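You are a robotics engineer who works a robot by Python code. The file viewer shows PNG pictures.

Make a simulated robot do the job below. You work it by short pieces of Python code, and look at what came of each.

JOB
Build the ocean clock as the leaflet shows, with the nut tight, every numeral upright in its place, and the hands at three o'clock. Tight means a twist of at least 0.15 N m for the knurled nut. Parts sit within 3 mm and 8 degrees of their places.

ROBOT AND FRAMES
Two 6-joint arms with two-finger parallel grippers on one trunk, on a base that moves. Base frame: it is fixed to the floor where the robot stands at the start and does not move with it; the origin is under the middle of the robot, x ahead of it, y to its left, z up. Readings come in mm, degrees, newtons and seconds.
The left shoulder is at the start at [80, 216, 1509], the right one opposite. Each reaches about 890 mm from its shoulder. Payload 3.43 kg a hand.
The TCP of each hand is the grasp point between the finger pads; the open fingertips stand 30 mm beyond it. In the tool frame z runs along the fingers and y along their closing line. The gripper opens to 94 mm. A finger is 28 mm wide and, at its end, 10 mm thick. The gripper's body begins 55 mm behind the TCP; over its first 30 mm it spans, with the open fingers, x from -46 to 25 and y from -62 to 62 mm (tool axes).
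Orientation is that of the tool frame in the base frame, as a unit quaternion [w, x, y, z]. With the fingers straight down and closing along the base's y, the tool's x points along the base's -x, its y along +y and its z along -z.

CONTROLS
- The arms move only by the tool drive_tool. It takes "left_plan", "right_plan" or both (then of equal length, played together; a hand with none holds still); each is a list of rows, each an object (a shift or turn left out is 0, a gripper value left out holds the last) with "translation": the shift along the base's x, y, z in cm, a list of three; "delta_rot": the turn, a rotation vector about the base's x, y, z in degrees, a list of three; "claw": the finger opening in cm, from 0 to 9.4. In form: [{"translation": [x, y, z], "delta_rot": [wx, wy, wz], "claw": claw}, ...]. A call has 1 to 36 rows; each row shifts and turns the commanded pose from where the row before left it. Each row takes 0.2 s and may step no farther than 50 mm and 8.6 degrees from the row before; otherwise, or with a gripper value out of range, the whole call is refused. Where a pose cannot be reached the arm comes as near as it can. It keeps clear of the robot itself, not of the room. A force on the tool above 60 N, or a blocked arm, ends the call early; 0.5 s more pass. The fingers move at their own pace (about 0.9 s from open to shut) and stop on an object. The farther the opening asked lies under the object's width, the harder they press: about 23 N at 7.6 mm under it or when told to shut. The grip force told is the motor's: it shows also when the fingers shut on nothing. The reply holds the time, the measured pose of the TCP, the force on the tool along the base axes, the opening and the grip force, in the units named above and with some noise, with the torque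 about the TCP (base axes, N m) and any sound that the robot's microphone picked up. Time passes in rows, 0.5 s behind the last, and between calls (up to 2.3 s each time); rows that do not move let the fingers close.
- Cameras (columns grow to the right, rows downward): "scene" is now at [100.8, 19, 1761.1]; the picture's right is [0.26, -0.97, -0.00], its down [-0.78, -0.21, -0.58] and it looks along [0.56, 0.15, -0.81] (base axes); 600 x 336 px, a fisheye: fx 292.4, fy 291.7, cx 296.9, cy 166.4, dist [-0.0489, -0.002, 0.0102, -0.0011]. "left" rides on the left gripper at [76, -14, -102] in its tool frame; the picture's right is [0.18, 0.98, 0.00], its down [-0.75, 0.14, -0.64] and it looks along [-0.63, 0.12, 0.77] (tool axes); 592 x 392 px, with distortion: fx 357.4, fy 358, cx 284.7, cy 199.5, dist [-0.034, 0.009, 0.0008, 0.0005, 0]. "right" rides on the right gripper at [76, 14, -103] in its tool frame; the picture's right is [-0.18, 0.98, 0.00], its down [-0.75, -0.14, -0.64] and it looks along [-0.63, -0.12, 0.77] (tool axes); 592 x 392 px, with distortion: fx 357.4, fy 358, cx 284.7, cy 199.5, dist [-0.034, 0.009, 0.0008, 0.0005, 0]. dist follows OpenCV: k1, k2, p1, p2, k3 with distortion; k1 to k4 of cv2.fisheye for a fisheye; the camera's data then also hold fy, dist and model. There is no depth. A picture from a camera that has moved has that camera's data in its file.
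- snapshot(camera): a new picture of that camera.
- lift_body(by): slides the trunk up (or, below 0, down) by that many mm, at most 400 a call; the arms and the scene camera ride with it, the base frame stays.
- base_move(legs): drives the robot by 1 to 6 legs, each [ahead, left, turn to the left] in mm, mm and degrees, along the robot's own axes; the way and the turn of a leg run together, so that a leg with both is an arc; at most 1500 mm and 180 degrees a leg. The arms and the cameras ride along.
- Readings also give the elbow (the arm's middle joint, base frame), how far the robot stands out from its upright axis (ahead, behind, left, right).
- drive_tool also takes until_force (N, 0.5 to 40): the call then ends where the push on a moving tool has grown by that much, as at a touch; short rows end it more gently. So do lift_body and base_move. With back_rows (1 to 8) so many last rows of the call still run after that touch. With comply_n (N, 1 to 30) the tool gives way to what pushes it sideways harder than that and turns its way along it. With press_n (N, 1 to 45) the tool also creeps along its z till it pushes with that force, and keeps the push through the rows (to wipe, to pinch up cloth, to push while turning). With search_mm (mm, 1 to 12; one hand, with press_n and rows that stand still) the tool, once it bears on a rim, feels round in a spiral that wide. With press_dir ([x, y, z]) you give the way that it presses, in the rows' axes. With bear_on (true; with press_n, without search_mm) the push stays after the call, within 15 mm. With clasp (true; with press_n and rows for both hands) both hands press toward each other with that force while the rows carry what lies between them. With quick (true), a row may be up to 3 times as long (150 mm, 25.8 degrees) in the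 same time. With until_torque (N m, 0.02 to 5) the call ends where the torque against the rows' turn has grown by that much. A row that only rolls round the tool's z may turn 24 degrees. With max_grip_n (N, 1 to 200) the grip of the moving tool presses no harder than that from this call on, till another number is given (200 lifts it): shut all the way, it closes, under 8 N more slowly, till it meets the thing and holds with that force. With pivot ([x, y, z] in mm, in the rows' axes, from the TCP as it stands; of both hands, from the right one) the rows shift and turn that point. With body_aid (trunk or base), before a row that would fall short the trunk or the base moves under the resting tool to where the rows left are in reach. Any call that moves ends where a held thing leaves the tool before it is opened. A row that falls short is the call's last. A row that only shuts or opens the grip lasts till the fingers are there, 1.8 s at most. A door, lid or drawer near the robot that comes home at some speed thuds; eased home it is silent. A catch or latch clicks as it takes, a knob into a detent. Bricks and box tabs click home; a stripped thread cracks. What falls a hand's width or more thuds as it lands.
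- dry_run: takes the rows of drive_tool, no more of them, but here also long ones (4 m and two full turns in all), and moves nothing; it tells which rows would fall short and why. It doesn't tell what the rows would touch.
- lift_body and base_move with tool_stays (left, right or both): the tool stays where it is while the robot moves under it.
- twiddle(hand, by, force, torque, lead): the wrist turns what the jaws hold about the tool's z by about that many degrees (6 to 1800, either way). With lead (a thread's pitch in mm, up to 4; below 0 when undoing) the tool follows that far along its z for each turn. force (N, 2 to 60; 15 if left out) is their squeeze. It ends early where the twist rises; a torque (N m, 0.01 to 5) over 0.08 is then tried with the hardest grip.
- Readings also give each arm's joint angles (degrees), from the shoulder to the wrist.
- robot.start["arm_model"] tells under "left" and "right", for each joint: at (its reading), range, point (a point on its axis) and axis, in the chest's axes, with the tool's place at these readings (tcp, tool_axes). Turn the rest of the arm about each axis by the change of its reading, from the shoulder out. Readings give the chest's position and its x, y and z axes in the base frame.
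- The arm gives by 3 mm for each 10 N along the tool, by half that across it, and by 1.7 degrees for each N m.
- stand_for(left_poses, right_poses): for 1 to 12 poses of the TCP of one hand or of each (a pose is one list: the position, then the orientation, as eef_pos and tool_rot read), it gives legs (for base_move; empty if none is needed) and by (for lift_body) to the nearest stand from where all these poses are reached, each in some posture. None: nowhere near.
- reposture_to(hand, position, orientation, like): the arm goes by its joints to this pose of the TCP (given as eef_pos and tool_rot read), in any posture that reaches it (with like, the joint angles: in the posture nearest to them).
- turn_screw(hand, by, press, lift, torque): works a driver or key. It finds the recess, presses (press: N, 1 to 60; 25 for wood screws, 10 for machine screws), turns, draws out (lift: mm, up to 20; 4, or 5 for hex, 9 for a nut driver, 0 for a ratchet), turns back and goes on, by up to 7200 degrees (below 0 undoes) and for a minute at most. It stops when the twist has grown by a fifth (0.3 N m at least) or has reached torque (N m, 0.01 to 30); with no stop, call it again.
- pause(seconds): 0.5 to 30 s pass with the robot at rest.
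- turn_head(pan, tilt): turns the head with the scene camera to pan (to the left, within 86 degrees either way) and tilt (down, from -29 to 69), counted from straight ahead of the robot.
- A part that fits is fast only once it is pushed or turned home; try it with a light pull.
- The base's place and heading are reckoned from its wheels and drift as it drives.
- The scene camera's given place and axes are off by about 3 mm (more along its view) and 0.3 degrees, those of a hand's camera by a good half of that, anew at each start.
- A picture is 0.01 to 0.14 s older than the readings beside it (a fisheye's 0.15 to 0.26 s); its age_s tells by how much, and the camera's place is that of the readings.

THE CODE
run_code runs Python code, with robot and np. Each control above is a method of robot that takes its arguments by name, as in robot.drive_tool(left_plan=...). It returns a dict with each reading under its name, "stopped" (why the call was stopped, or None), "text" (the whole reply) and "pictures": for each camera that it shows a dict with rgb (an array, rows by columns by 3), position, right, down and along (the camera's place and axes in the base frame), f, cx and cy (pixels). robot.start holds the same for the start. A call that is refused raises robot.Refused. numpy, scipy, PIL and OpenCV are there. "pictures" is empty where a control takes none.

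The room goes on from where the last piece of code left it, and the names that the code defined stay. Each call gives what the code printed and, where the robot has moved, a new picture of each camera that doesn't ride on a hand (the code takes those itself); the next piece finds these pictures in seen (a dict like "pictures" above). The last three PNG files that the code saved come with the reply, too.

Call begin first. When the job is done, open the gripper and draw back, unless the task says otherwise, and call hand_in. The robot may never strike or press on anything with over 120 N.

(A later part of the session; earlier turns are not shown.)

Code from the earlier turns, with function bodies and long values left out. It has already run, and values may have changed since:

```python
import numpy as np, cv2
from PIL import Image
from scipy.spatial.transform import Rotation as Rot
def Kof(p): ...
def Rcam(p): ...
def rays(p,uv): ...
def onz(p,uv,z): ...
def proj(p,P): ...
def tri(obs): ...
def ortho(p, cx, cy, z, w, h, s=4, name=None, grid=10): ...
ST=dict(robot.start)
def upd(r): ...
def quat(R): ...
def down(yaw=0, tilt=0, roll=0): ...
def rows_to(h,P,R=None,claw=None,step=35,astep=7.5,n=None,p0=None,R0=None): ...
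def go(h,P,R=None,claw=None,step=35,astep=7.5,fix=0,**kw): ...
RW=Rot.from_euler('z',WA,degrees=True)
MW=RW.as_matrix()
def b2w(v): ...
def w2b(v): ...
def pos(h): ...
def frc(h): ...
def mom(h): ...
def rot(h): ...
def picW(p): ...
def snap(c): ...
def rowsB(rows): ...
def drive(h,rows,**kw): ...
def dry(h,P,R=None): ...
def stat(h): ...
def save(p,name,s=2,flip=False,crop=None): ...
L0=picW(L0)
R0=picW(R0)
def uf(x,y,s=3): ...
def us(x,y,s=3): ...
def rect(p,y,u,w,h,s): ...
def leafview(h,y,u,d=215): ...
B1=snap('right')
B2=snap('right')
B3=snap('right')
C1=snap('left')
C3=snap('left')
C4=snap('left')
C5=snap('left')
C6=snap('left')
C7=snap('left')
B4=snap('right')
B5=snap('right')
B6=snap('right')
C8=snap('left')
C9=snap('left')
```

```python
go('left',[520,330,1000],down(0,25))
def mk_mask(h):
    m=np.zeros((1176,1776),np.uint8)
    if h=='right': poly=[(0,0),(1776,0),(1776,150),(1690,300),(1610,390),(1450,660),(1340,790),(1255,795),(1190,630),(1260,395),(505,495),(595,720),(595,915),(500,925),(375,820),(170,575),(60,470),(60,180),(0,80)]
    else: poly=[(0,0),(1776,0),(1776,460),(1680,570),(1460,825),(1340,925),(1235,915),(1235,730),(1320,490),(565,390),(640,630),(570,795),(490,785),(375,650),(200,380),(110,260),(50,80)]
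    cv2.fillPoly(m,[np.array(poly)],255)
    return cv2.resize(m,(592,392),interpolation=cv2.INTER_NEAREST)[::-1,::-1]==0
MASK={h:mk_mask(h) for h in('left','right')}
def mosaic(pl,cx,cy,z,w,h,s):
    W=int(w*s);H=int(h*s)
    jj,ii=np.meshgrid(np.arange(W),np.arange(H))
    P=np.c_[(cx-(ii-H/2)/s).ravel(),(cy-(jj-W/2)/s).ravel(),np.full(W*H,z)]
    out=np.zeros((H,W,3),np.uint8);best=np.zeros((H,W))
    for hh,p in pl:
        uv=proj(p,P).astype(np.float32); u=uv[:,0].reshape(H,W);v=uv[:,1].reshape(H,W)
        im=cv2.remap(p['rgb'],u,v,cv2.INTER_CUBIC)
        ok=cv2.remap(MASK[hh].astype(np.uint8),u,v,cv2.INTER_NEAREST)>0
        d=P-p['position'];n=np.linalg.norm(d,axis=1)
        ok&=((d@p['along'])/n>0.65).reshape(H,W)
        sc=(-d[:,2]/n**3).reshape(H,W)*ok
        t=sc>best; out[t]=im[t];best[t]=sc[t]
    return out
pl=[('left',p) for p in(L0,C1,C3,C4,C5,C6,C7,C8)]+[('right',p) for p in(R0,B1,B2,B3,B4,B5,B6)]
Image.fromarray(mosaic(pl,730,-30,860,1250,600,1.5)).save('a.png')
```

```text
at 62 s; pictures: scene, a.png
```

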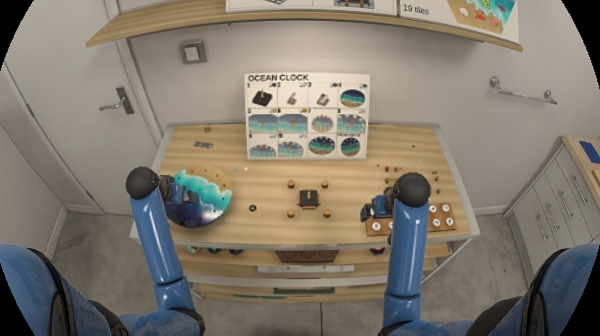

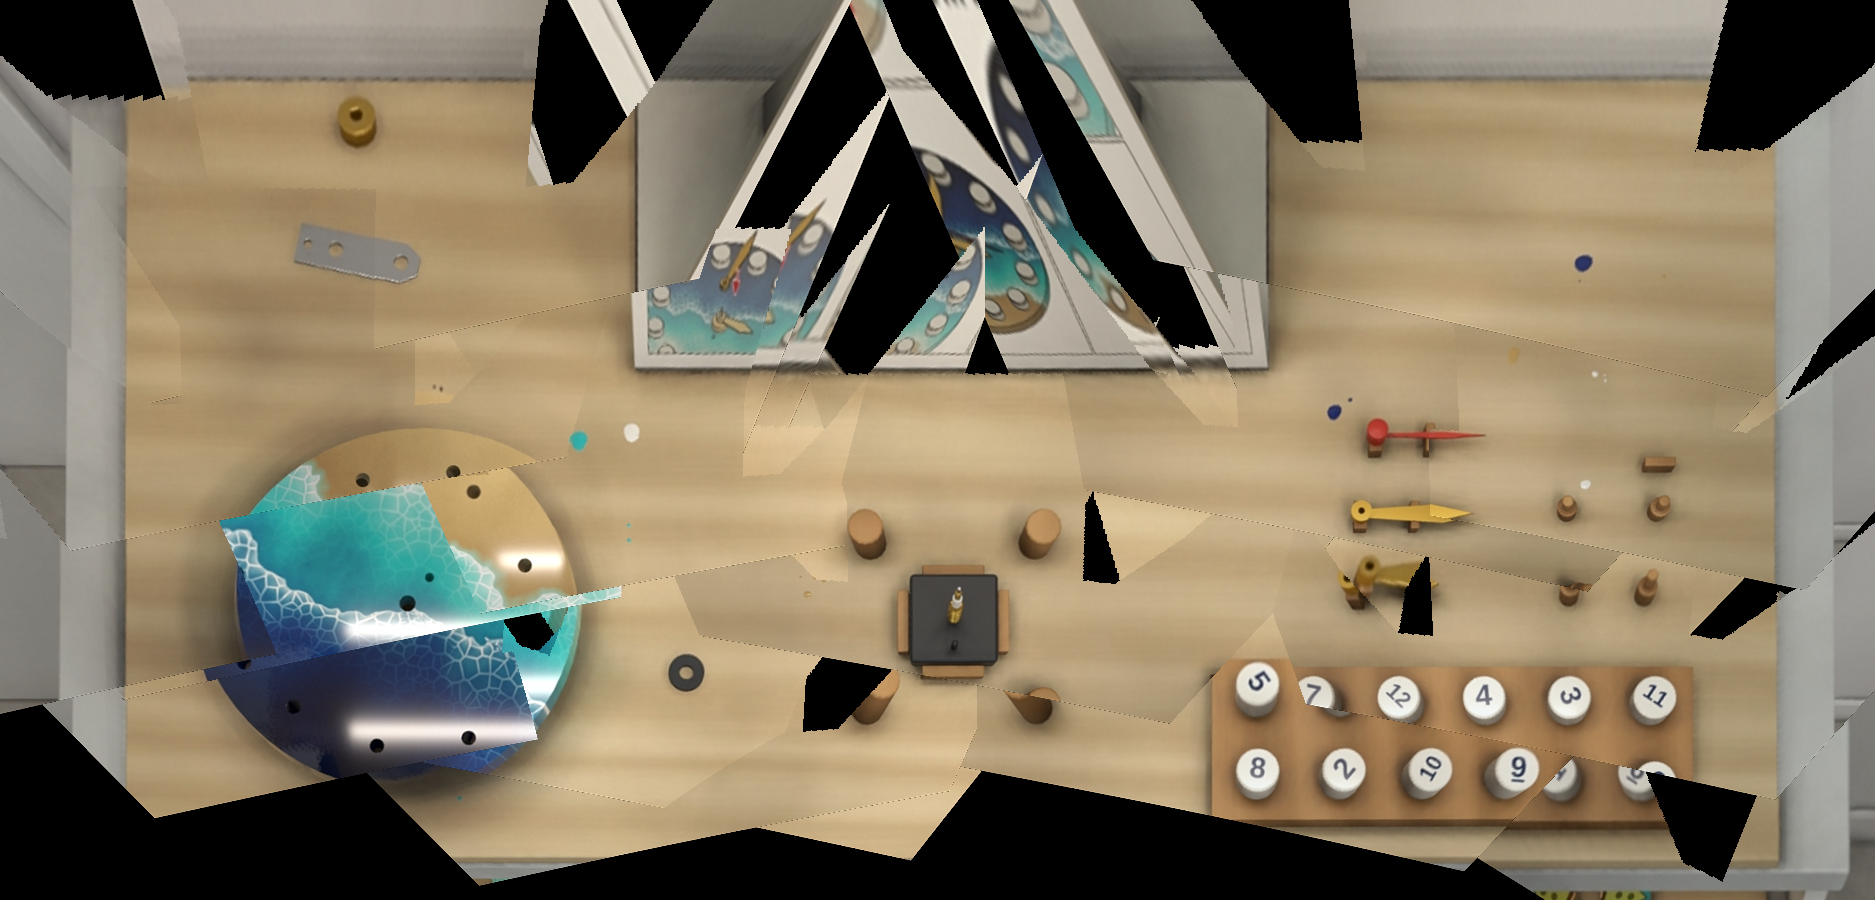

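```python
go('right',[540,-330,1030],down(0,48))
go('left',[480,320,1000],down(0,52))
r=upd(robot.lift_body(by=-110,tool_stays='both')); print(r['stopped']); stat('left'); stat('right')
print(dry('left',[430,320,925],down(0,55)))
print([l for l in r['text'].split('\n') if 'elbow' in l or 'stands' in l])
```

```text
None
left pos [ 481.   319.2 1000.8] eul [ -0.1 -51.9   0.4] F [ 0.  -0.2 -0.4] M [-0.01  0.   -0.02] w 94.0 gf 0.0 j [23.4, -1.2, 0.0, 141.7, 17.7, -90.9, -14.5] t 67.4
right pos [ 541.7 -330.7 1029.9] eul [ -0.2 -48.1  -0. ] F [-0.8 -0.9 -0.4] M [ 0.02 -0.02  0.01] w 94.0 gf 0.0 j [20.0, 13.5, 0.0, 132.3, 15.0, -99.3, -11.3] t 67.4
left hand would fall short: row 2 (row 2: the arm would meet the robot's body; short by 4.0 mm and 0.0 degrees; the last pose is in reach with the trunk moved by -50.0 mm; with body_aid the robot looks for a place from which the rows are in reach)
['left_elbow: [13.7, 252.6, 904.0]', 'right_elbow: [277.8, -166.7, 924.4]', 'stands out: [574.0, 376.0, 383.0, 390.0]']
at 67 s; pictures: scene
```

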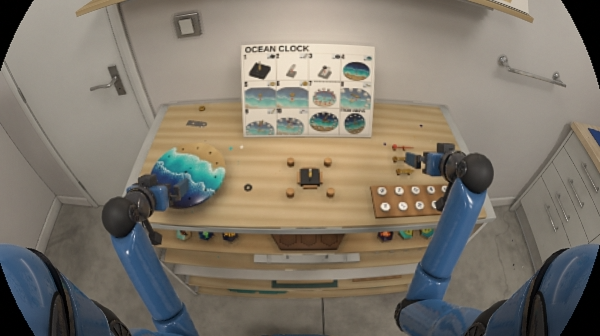

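```python
go('left',[438,350,975],down(0,55))
go('left',[438,350,920],down(-5,55),step=20); stat('left')
C10=snap('left'); save(C10,'a.png',3,flip=True); print(C10['position'])
S3=snap('scene'); save(S3,'b.png',4,crop=(110,80,520,320))
```

```text
left pos [437.6 351.6 921.4] eul [ -5. -55.  -0.] F [-0.1  0.   0.3] M [ 0.    0.   -0.02] w 94.0 gf 0.1 j [38.8, -13.6, 0.0, 134.5, 35.5, -77.7, -37.3] t 69.3
[309.40485859 347.4983935  919.        ]
at 69 s; pictures: scene, a.png, b.png
```

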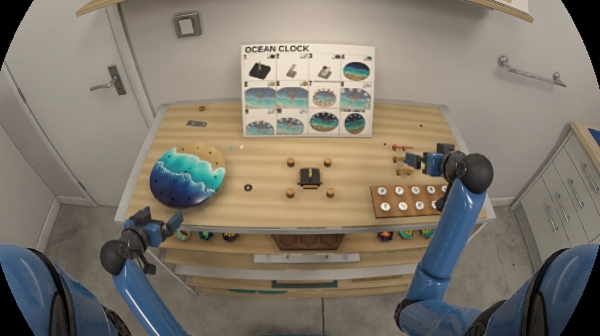

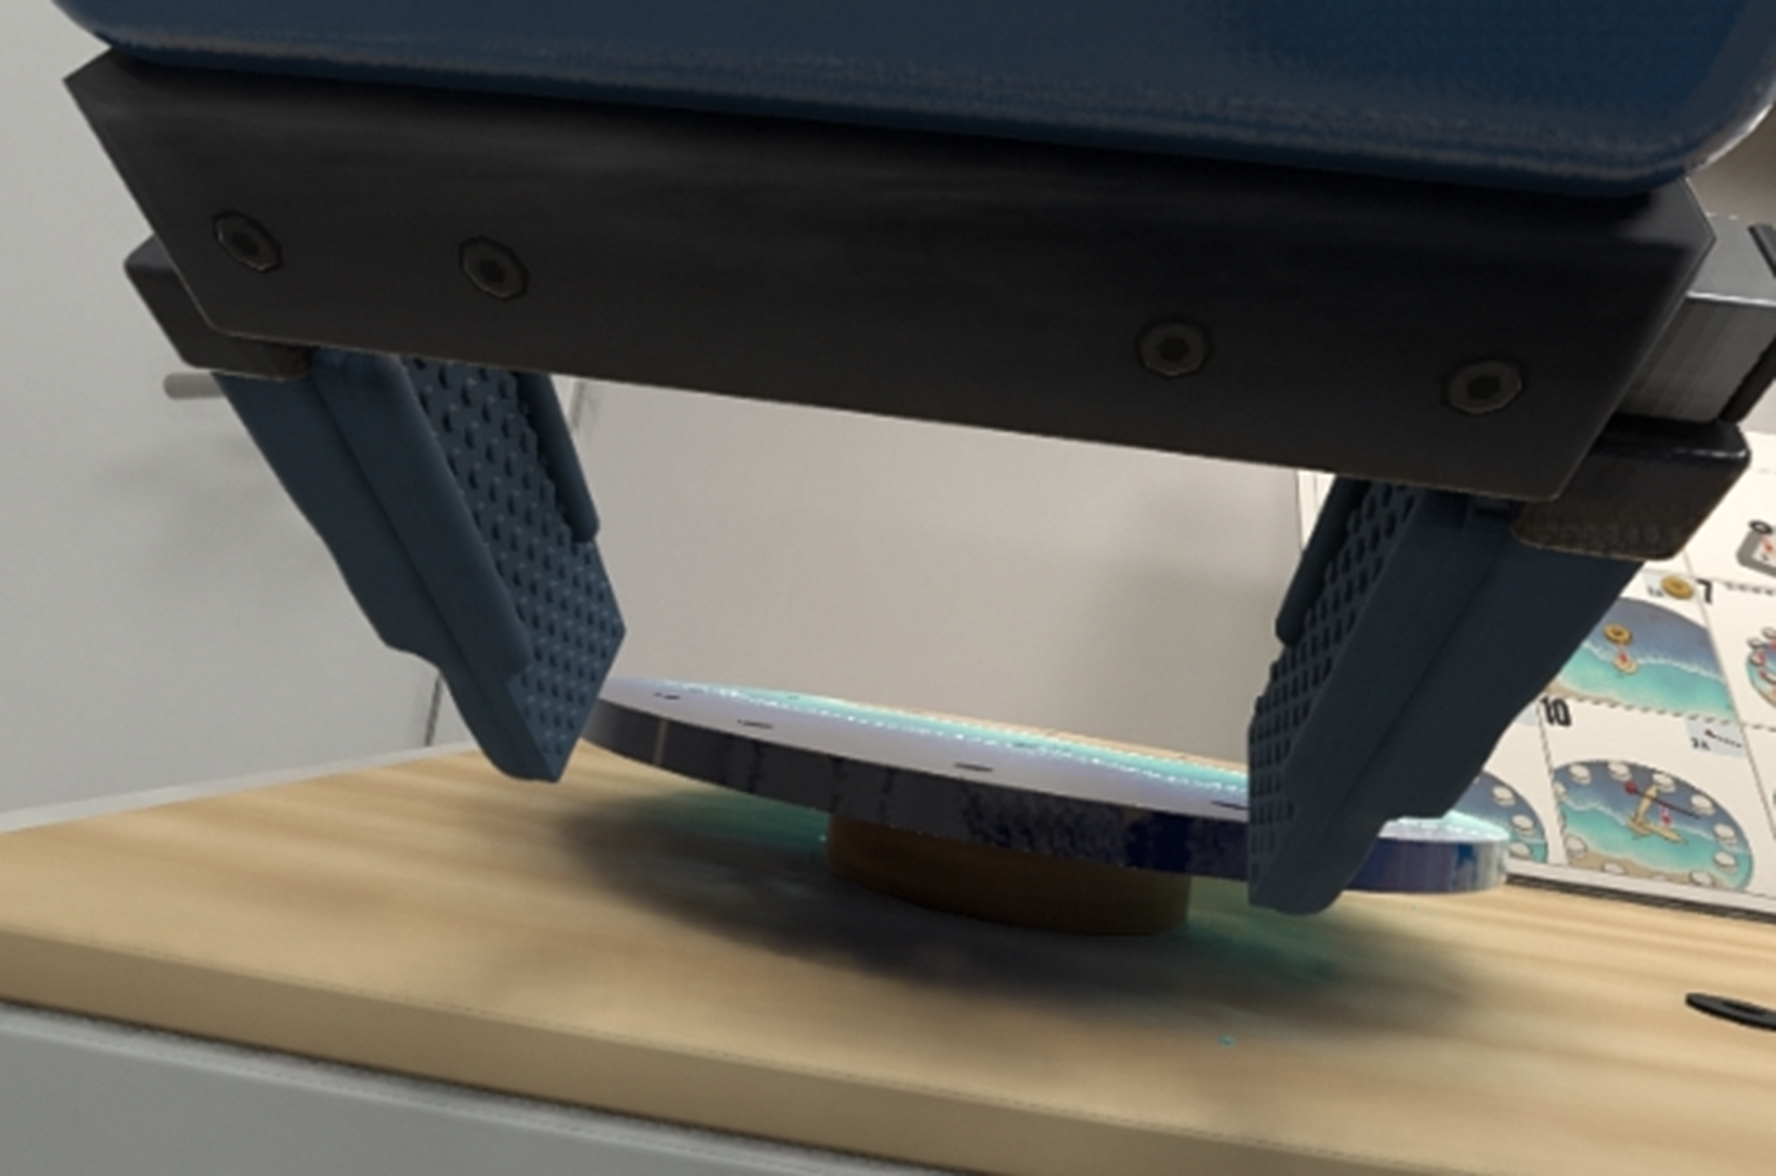

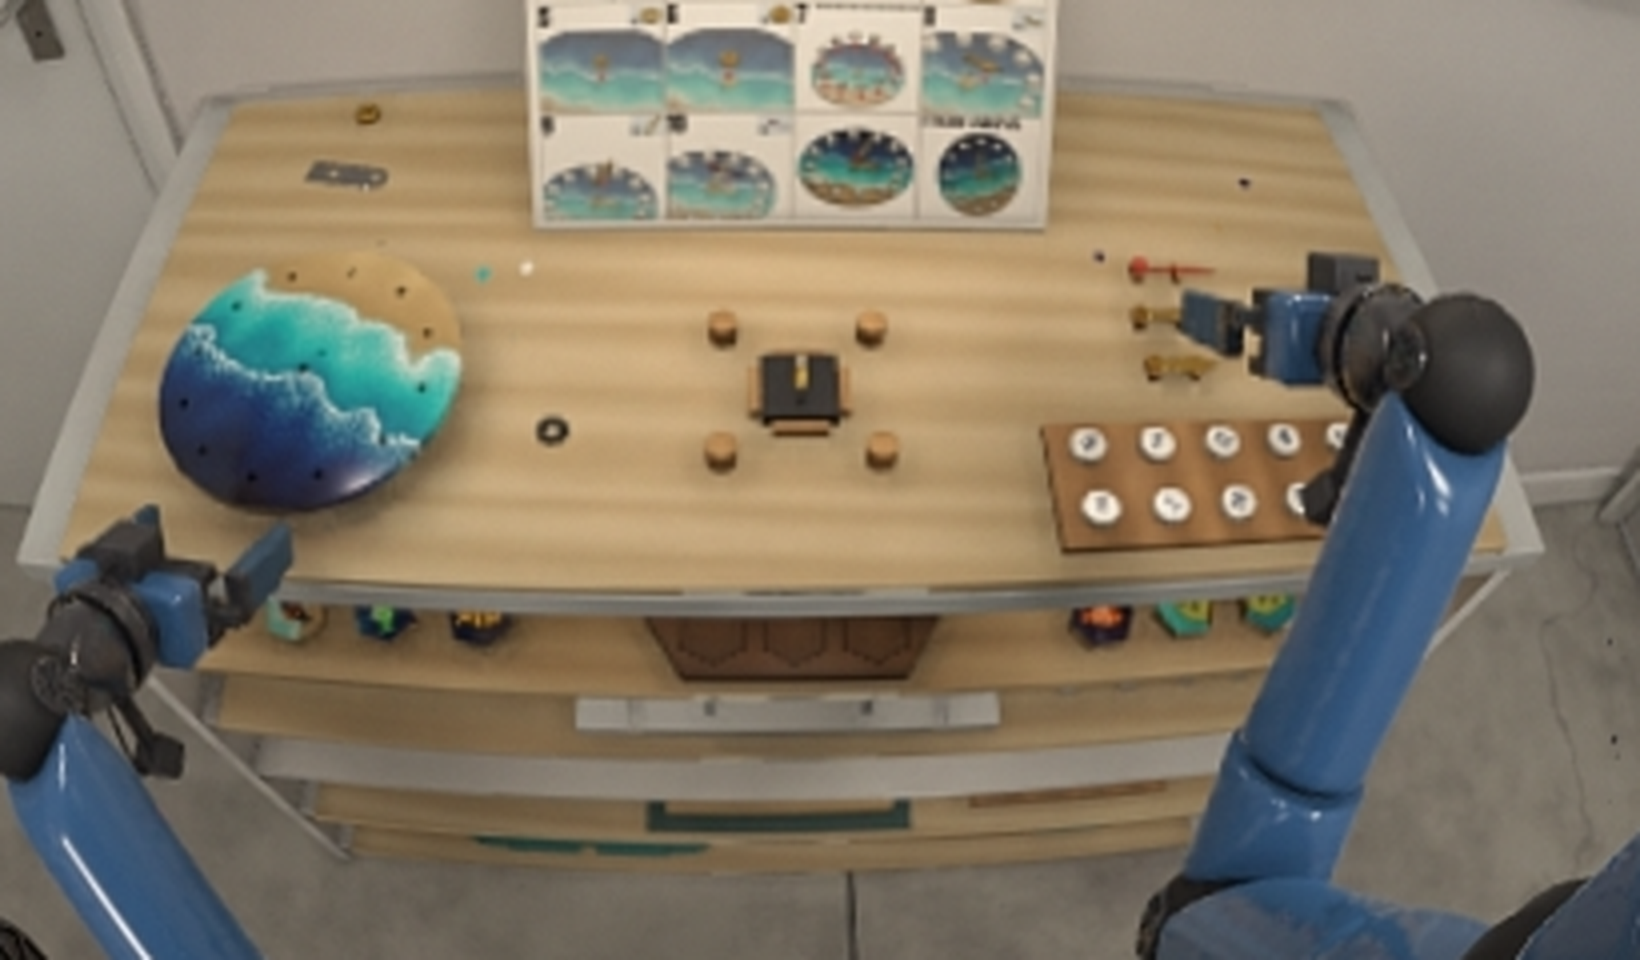

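```python
go('left',[438,350,1000],down(0,55))
go('left',[620,330,1010],down(0,42))
print(dry('left',[790,290,980],down(-55,42)))
go('left',[790,290,980],down(-55,42)); stat('left')
C11=snap('left'); save(C11,'a.png',3,flip=True)
```

```text
every row is in reach
left pos [791.5 287.7 980.5] eul [-55.  -42.1  -0.6] F [-0.9 -0.5 -0.1] M [ 0.04 -0.01  0.  ] w 94.0 gf 0.1 j [16.5, 63.1, 0.0, 32.5, 40.2, -82.4, -72.3] t 74.6
at 75 s; pictures: scene, a.png
```

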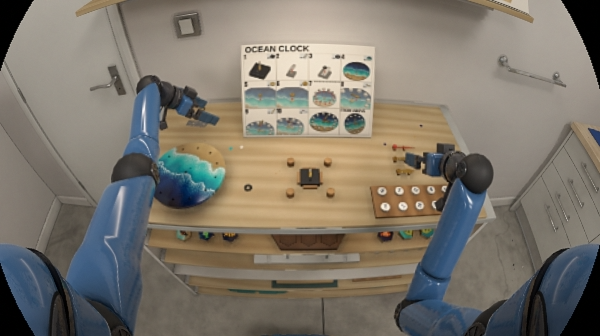

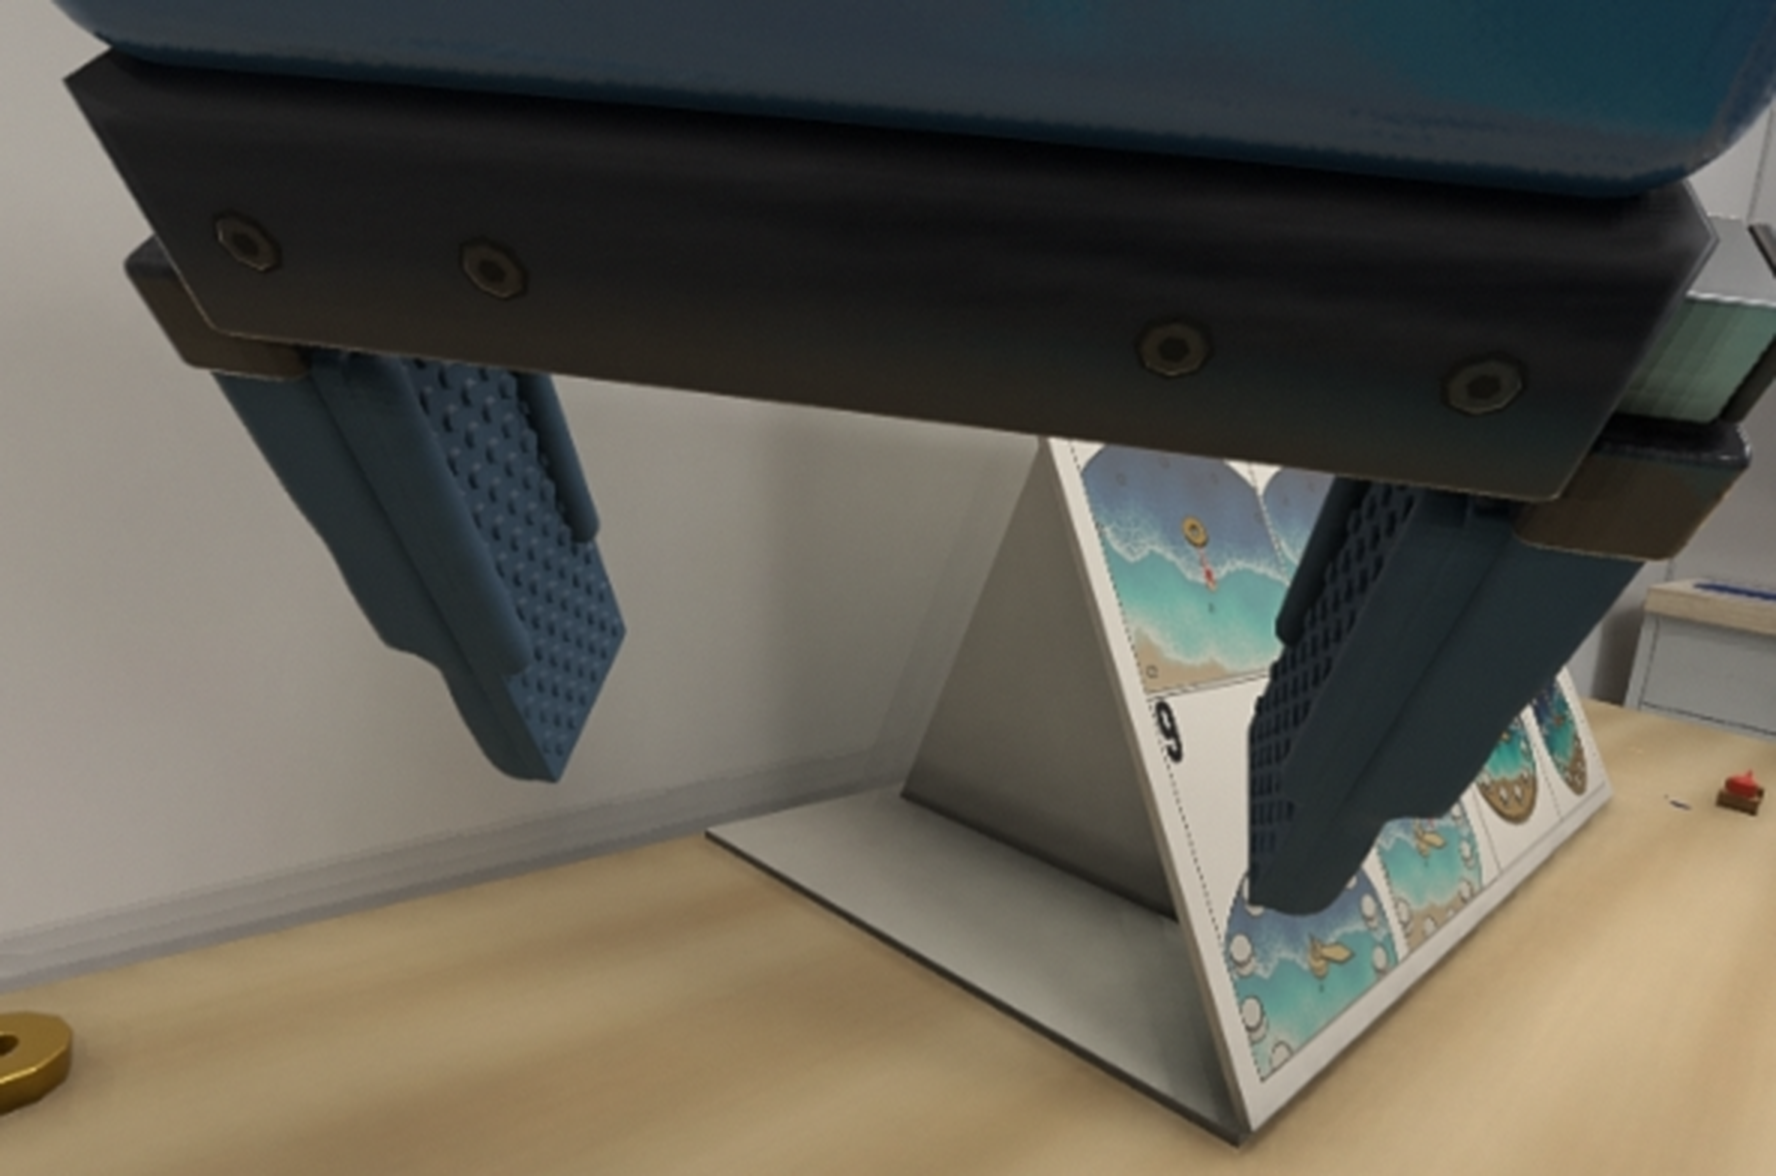

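```python
go('left',[800,350,950],down(0,42)); stat('left')
print(dry('left',[860,356,915],down(0,42)))
go('left',[860,356,915],down(0,42),step=20); stat('left')
C12=snap('left'); 
u,v=proj(C12,[944,356,864])[0].astype(int)
save(C12,'a.png',10,flip=True,crop=(u-60,max(0,v-40),u+60,v+40))
go('left',[700,450,1000],down(0,42))
acc=np.mean([snap('scene')['rgb'].astype(float) for i in range(6)],axis=0)
S4=snap('scene'); S4['rgb']=acc.astype(np.uint8)
ortho(S4,720,-30,860,1300,620,s=1.4,name='b.png',grid=100);
```

```text
left pos [799.5 350.4 950.4] eul [  0.  -41.8   0.5] F [ 0.3  0.2 -0.5] M [ 0.03 -0.03  0.05] w 94.0 gf 0.2 j [13.1, 45.2, 0.0, 62.8, 8.8, -67.1, -13.0] t 76.7
left hand would fall short: row 2 (row 2: the arm is stretched; short by 4.0 mm and 0.0 degrees; the last pose is in reach with the trunk moved by -50.0 mm; with body_aid the robot looks for a place from which the rows are in reach)
  ! left hand out of reach, approached as far as the arm can: row 4 (row 4: the arm is stretched; short by 4.0 mm and 0.0 degrees)
left pos [857.3 355.3 914.7] eul [  0.2 -42.   -0.3] F [-0.3  0.2  0.4] M [-0.02  0.04  0.  ] w 94.0 gf 0.1 j [12.6, 65.4, 0.0, 16.0, 13.0, -40.9, -19.1] t 77.9
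at 80 s; pictures: scene, a.png, b.png
```

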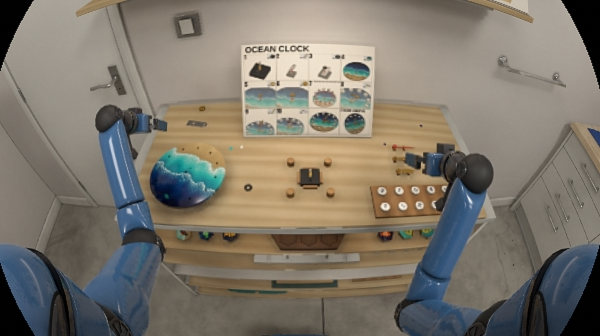

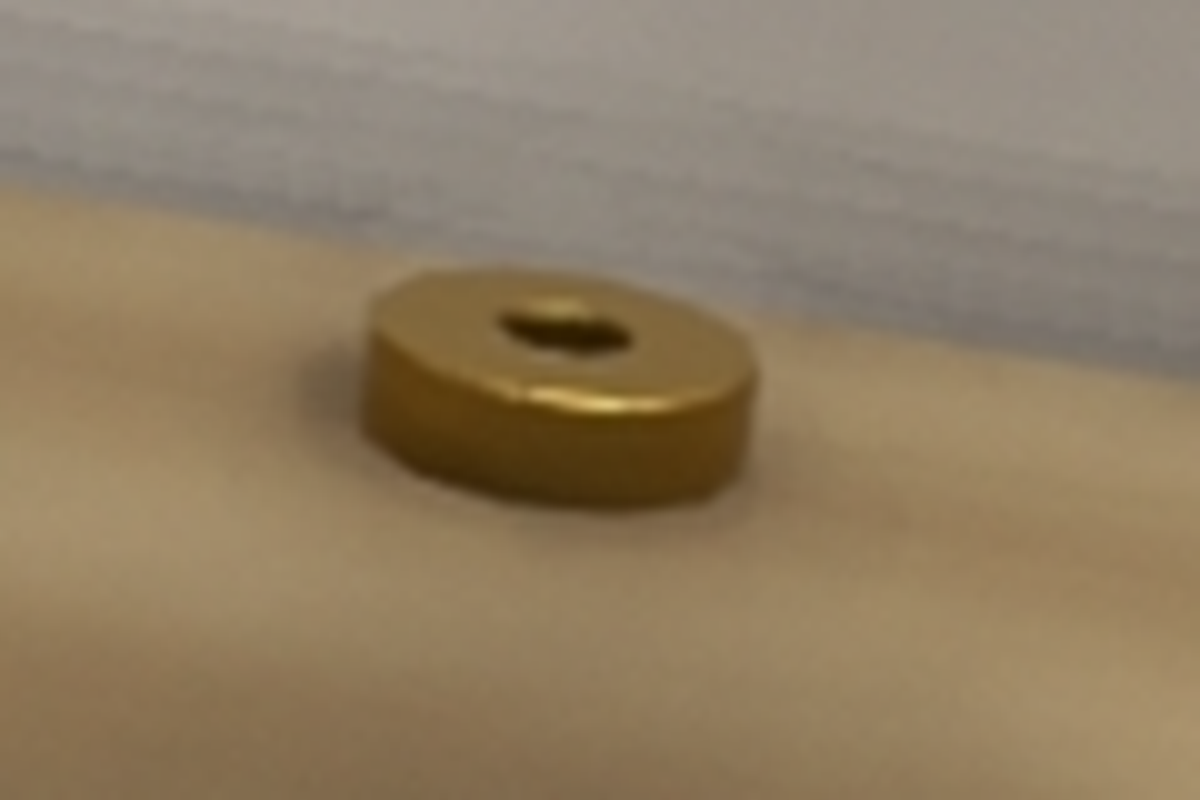

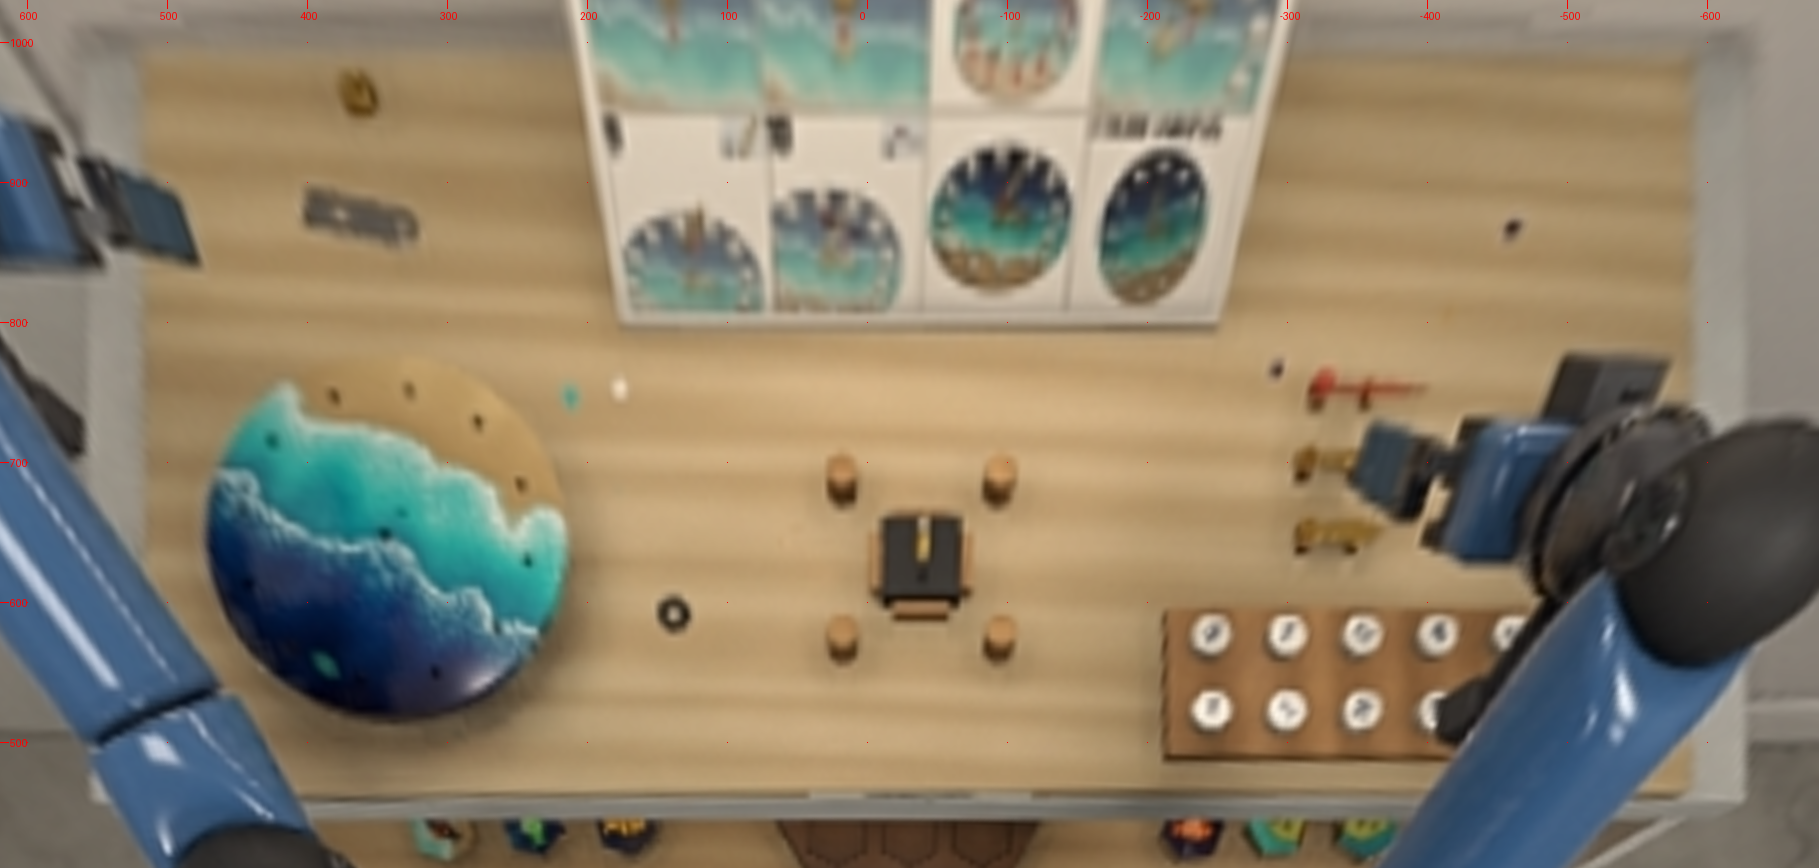

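```python
go('right',[640,-150,1030],down(30,50))
print(dry('right',[700,50,1000],down(85,52)))
go('right',[700,50,1000],down(85,52)); 
go('right',[700,50,962],down(85,52),step=20); stat('right')
B7=snap('right'); save(B7,'a.png',3,flip=True); print(B7['position'])
```

```text
every row is in reach
right pos [700.1  48.8 962.4] eul [ 84.8 -52.    0.2] F [-0.3  0.7 -0.1] M [-0.04 -0.    0.  ] w 94.0 gf 0.1 j [-9.9, 48.9, 0.0, 53.4, 49.8, -86.4, -71.2] t 84.9
[675.03616336 -77.19396454 966.7       ]
at 85 s; pictures: scene, a.png
```

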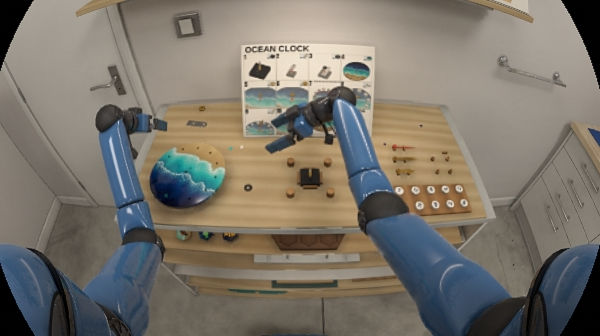

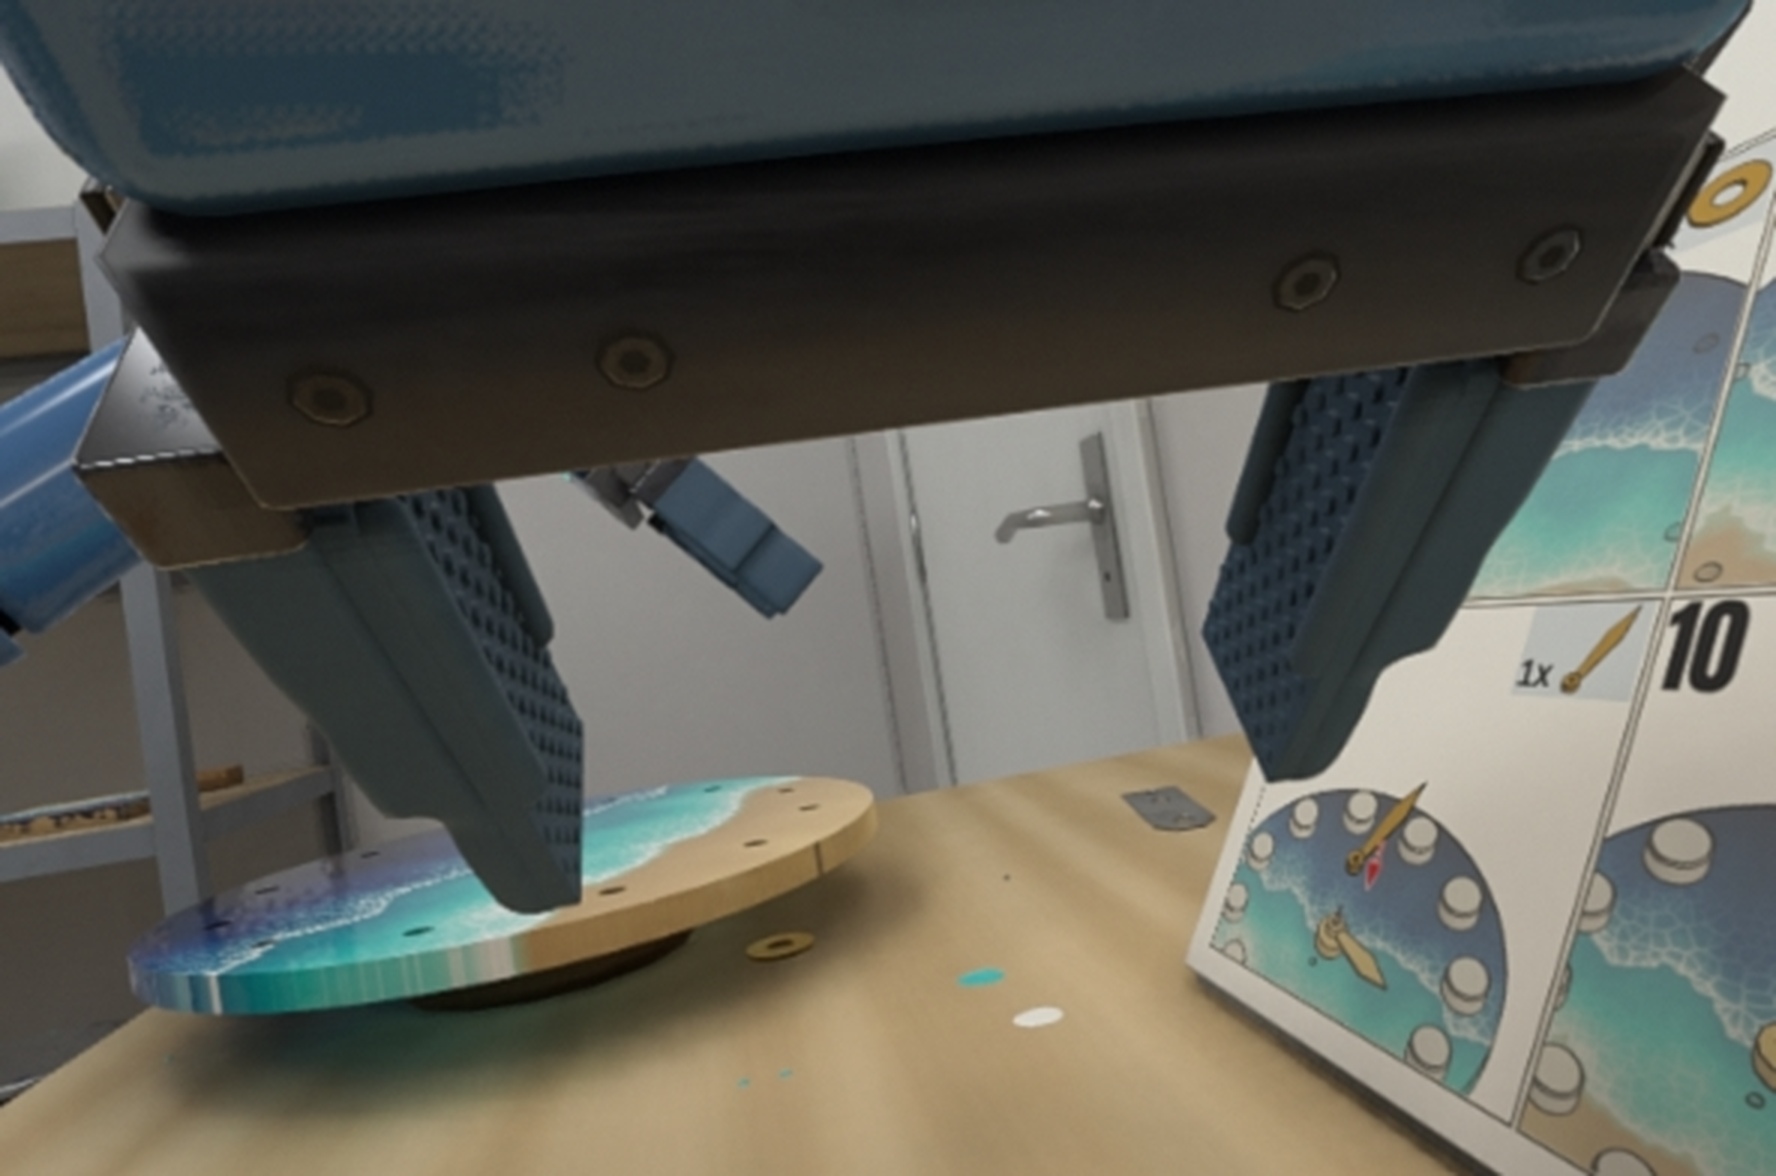

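```python
print('washer',onz(B7,uf(780,944),861))
go('right',[680,0,1020],down(70,50))
go('right',[600,-300,1030],down(0,45))
def poseB(P,R): return w2b(P).tolist()+quat(RW*R)
for nm,ps in dict(hanger=[poseB([862,365,890],down(-102)),poseB([862,365,930],down(-102))],nut=[poseB([944,356,891],down(0))],nut30=[poseB([930,356,891],down(0,25))]).items():
    r=robot.stand_for(left_poses=ps); print(nm,r['text'] if r else r)
r=upd(robot.turn_head(pan=0,tilt=69))
S5=snap('scene'); save(S5,'a.png',3)
```

```text
washer [685.53628084 285.12887918 861.        ]
hanger legs: [[75.0, 150.0, 0.0], [0.0, 0.0, -60.0]]
by: 0.0
nut legs: None
by: None
nut30 legs: [[75.0, 225.0, 0.0], [0.0, 0.0, -60.0]]
by: -200.0
at 90 s; pictures: scene, a.png
```

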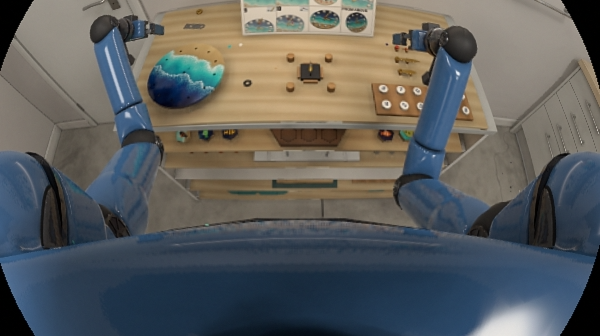

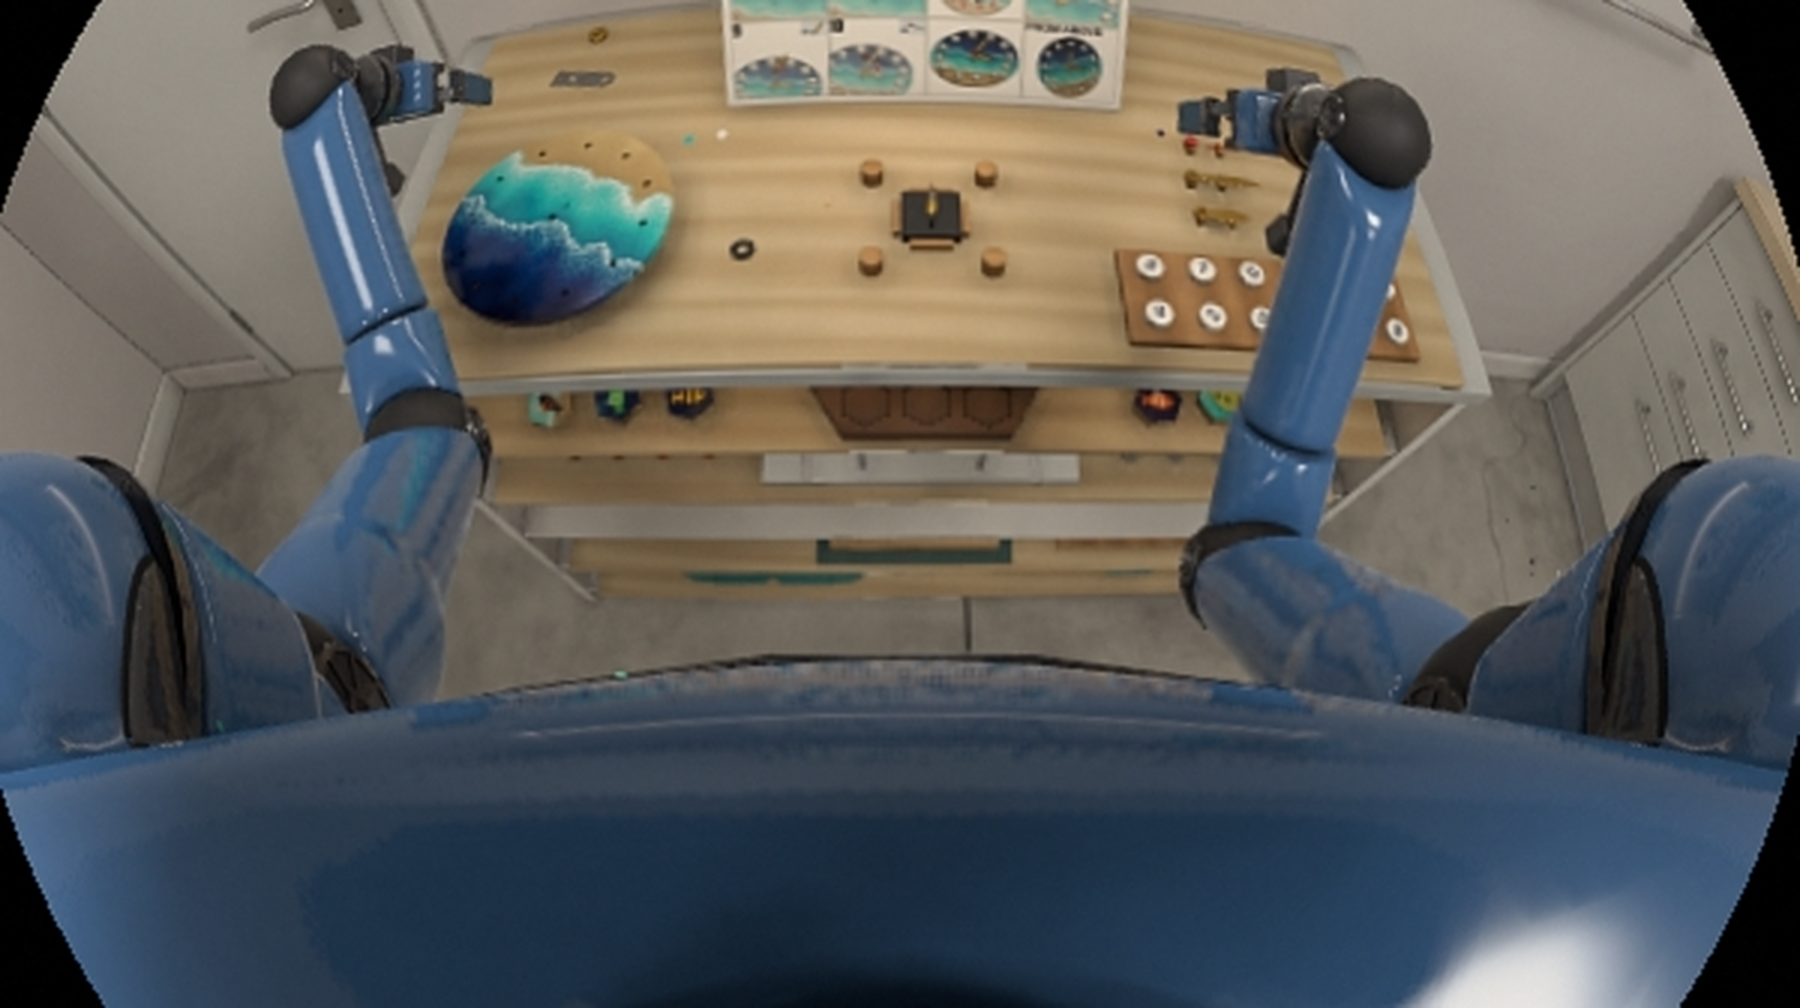

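```python
from scipy.optimize import least_squares
AM=robot.start['arm_model']
JI=[0,1,3,4,5,6]
def fk(h,q):
    m=AM[h]; R=np.eye(3); t=np.zeros(3); pts=[]
    for i in JI:
        a=np.array(m['axis'][i]);a=a/np.linalg.norm(a);p=np.array(m['point'][i])
        pts.append(R@p+t)
        Ri=Rot.from_rotvec(a*np.radians(q[i]-m['at'][i])).as_matrix()
        t=t+R@(p-Ri@p); R=R@Ri
    return R@np.array(m['tcp'])+t, R@np.array(m['tool_axes']).T, pts
def chest():
    c=b2w(ST['chest position']); A=MW.T@np.array(ST['chest axes']).T
    return c,A
def ik(h,P,R,stand=None,q0=None):
    # stand=(x,y,heading,chest z) in W
    if stand is None: c,A=chest()
    else: c=np.array([stand[0],stand[1],stand[3]]);A=Rot.from_euler('z',stand[2],degrees=True).as_matrix()
    Pc=A.T@(np.array(P,float)-c);Rc=A.T@R.as_matrix()
    rg=np.array(AM[h]['range'])[JI]
    def full(x): q=np.zeros(7);q[JI]=x;return q
    def f(x):
        p,Rm,_=fk(h,full(x)); return np.r_[p-Pc,200*Rot.from_matrix(Rm@Rc.T).as_rotvec()]
    best=None
    inits=[np.array(q0)[JI]] if q0 is not None else [[0,35,70,0,-90,j] for j in(0,-120,120)]
    for x0 in inits:
        s=least_squares(f,np.clip(x0,rg[:,0]+1,rg[:,1]-1),bounds=(rg[:,0],rg[:,1]),max_nfev=60)
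        if best is None or s.cost<best.cost: best=s
        if s.cost<0.01: break
    q=full(best.x); _,_,pts=fk(h,q)
    return round(float(np.sqrt(2*best.cost)),1),q.round(0),(A@pts[2]+c).round()
c,A=chest(); print(c,A.round(3))
for h in('left','right'):
    p,Rm,_=fk(h,ST[h+'_joint angles']); print(A@p+c,pos(h))
for z in(1069,1169,1269,1379,1509):
    print(z,[ (x,ik('left',[x,216,890],down(0),(0,0,0,z))[0]) for x in range(400,800,50)])
    print(z,[ (x,ik('left',[x,216,960],down(0),(0,0,0,z))[0]) for x in range(400,800,50)])
```

```text
[7.61410676e-01 1.59305410e-02 1.26830000e+03] [[ 1.     0.003  0.   ]
 [-0.003  1.     0.   ]
 [-0.    -0.     1.   ]]
[ 700.47341376  449.03902516 1000.90285035] [ 700.14787421  449.44698714 1002.3       ]
[ 603.56586587 -302.37868613 1030.13711527] [ 602.39113284 -302.3776663  1029.5       ]
1069 [(400, 159.2), (450, 151.0), (500, 142.9), (550, 130.4), (600, 112.7), (650, 86.6), (700, 37.6), (750, 0.0)]
1069 [(400, 201.1), (450, 186.9), (500, 176.5), (550, 162.0), (600, 142.5), (650, 73.3), (700, 39.4), (750, 0.0)]
1169 [(400, 101.3), (450, 99.1), (500, 92.6), (550, 81.6), (600, 64.9), (650, 39.6), (700, 2.3), (750, 0.0)]
1169 [(400, 140.9), (450, 135.5), (500, 128.1), (550, 116.2), (600, 99.0), (650, 73.4), (700, 30.5), (750, 0.0)]
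1269 [(400, 48.3), (450, 46.1), (500, 39.7), (550, 28.3), (600, 10.5), (650, 0.0), (700, 0.0), (750, 6.1)]
1269 [(400, 85.4), (450, 83.3), (500, 77.1), (550, 66.1), (600, 49.3), (650, 23.9), (700, 0.0), (750, 0.0)]
1379 [(400, 0.0), (450, 0.0), (500, 0.0), (550, 0.0), (600, 0.0), (650, 0.0), (700, 0.0), (750, 32.5)]
1379 [(400, 26.9), (450, 24.3), (500, 17.4), (550, 5.3), (600, 0.0), (650, 0.0), (700, 0.0), (750, 14.2)]
1509 [(400, 0.0), (450, 0.0), (500, 0.0), (550, 0.0), (600, 0.0), (650, 16.2), (700, 48.4), (750, 81.8)]
1509 [(400, 0.0), (450, 0.0), (500, 0.0), (550, 0.0), (600, 0.0), (650, 0.0), (700, 19.1), (750, 52.7)]
at 90 s; pictures: none, as the robot has not moved
```

```python
r=upd(robot.turn_head(pan=0,tilt=55))
go('left',[640,400,1010],down(0,30))
r=upd(robot.lift_body(by=200,tool_stays='both')); print(r['stopped']); stat('left'); stat('right')
go('right',[470,-260,1000],down(0,0))
print(dry('right',[440,-200,980],down(140,5)))
go('right',[440,-200,980],down(140,5)); stat('right')
B8=snap('right'); save(B8,'a.png',2,flip=True)
go('right',[440,-60,980],down(140,5)); stat('right')
B9=snap('right'); save(B9,'b.png',2,flip=True)
```

```text
None
left pos [ 637.7  401.1 1008.2] eul [ -0.2 -30.1   0.4] F [ 0.5 -0.3  0.3] M [-0.01  0.01  0.01] w 94.0 gf 0.1 j [22.2, 22.6, 0.0, 81.0, 10.9, -75.6, -22.2] t 95.3
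right pos [ 603.8 -303.2 1029.3] eul [ -0.2 -45.    0.5] F [ 0.1 -0.2  0.5] M [0.   0.01 0.  ] w 94.0 gf 0.1 j [13.1, 6.1, 0.0, 101.8, 10.8, -64.1, -14.0] t 95.3
every row is in reach
right pos [ 439.1 -199.   979. ] eul [ 1.403e+02 -5.600e+00 -1.000e-01] F [-0.6  0.2 -0.2] M [ 0.02 -0.02  0.03] w 94.0 gf 0.0 j [-0.8, 4.3, 0.0, 105.8, 3.9, -114.2, -138.1] t 101.1
right pos [441.8 -59.1 979.8] eul [139.4  -4.6   0.2] F [-0.5  0.9  0. ] M [ 0.03  0.01 -0.03] w 94.0 gf 0.1 j [-21.5, 8.6, 0.0, 100.6, 4.2, -111.5, -116.7] t 102.5
at 103 s; pictures: scene, a.png, b.png
```

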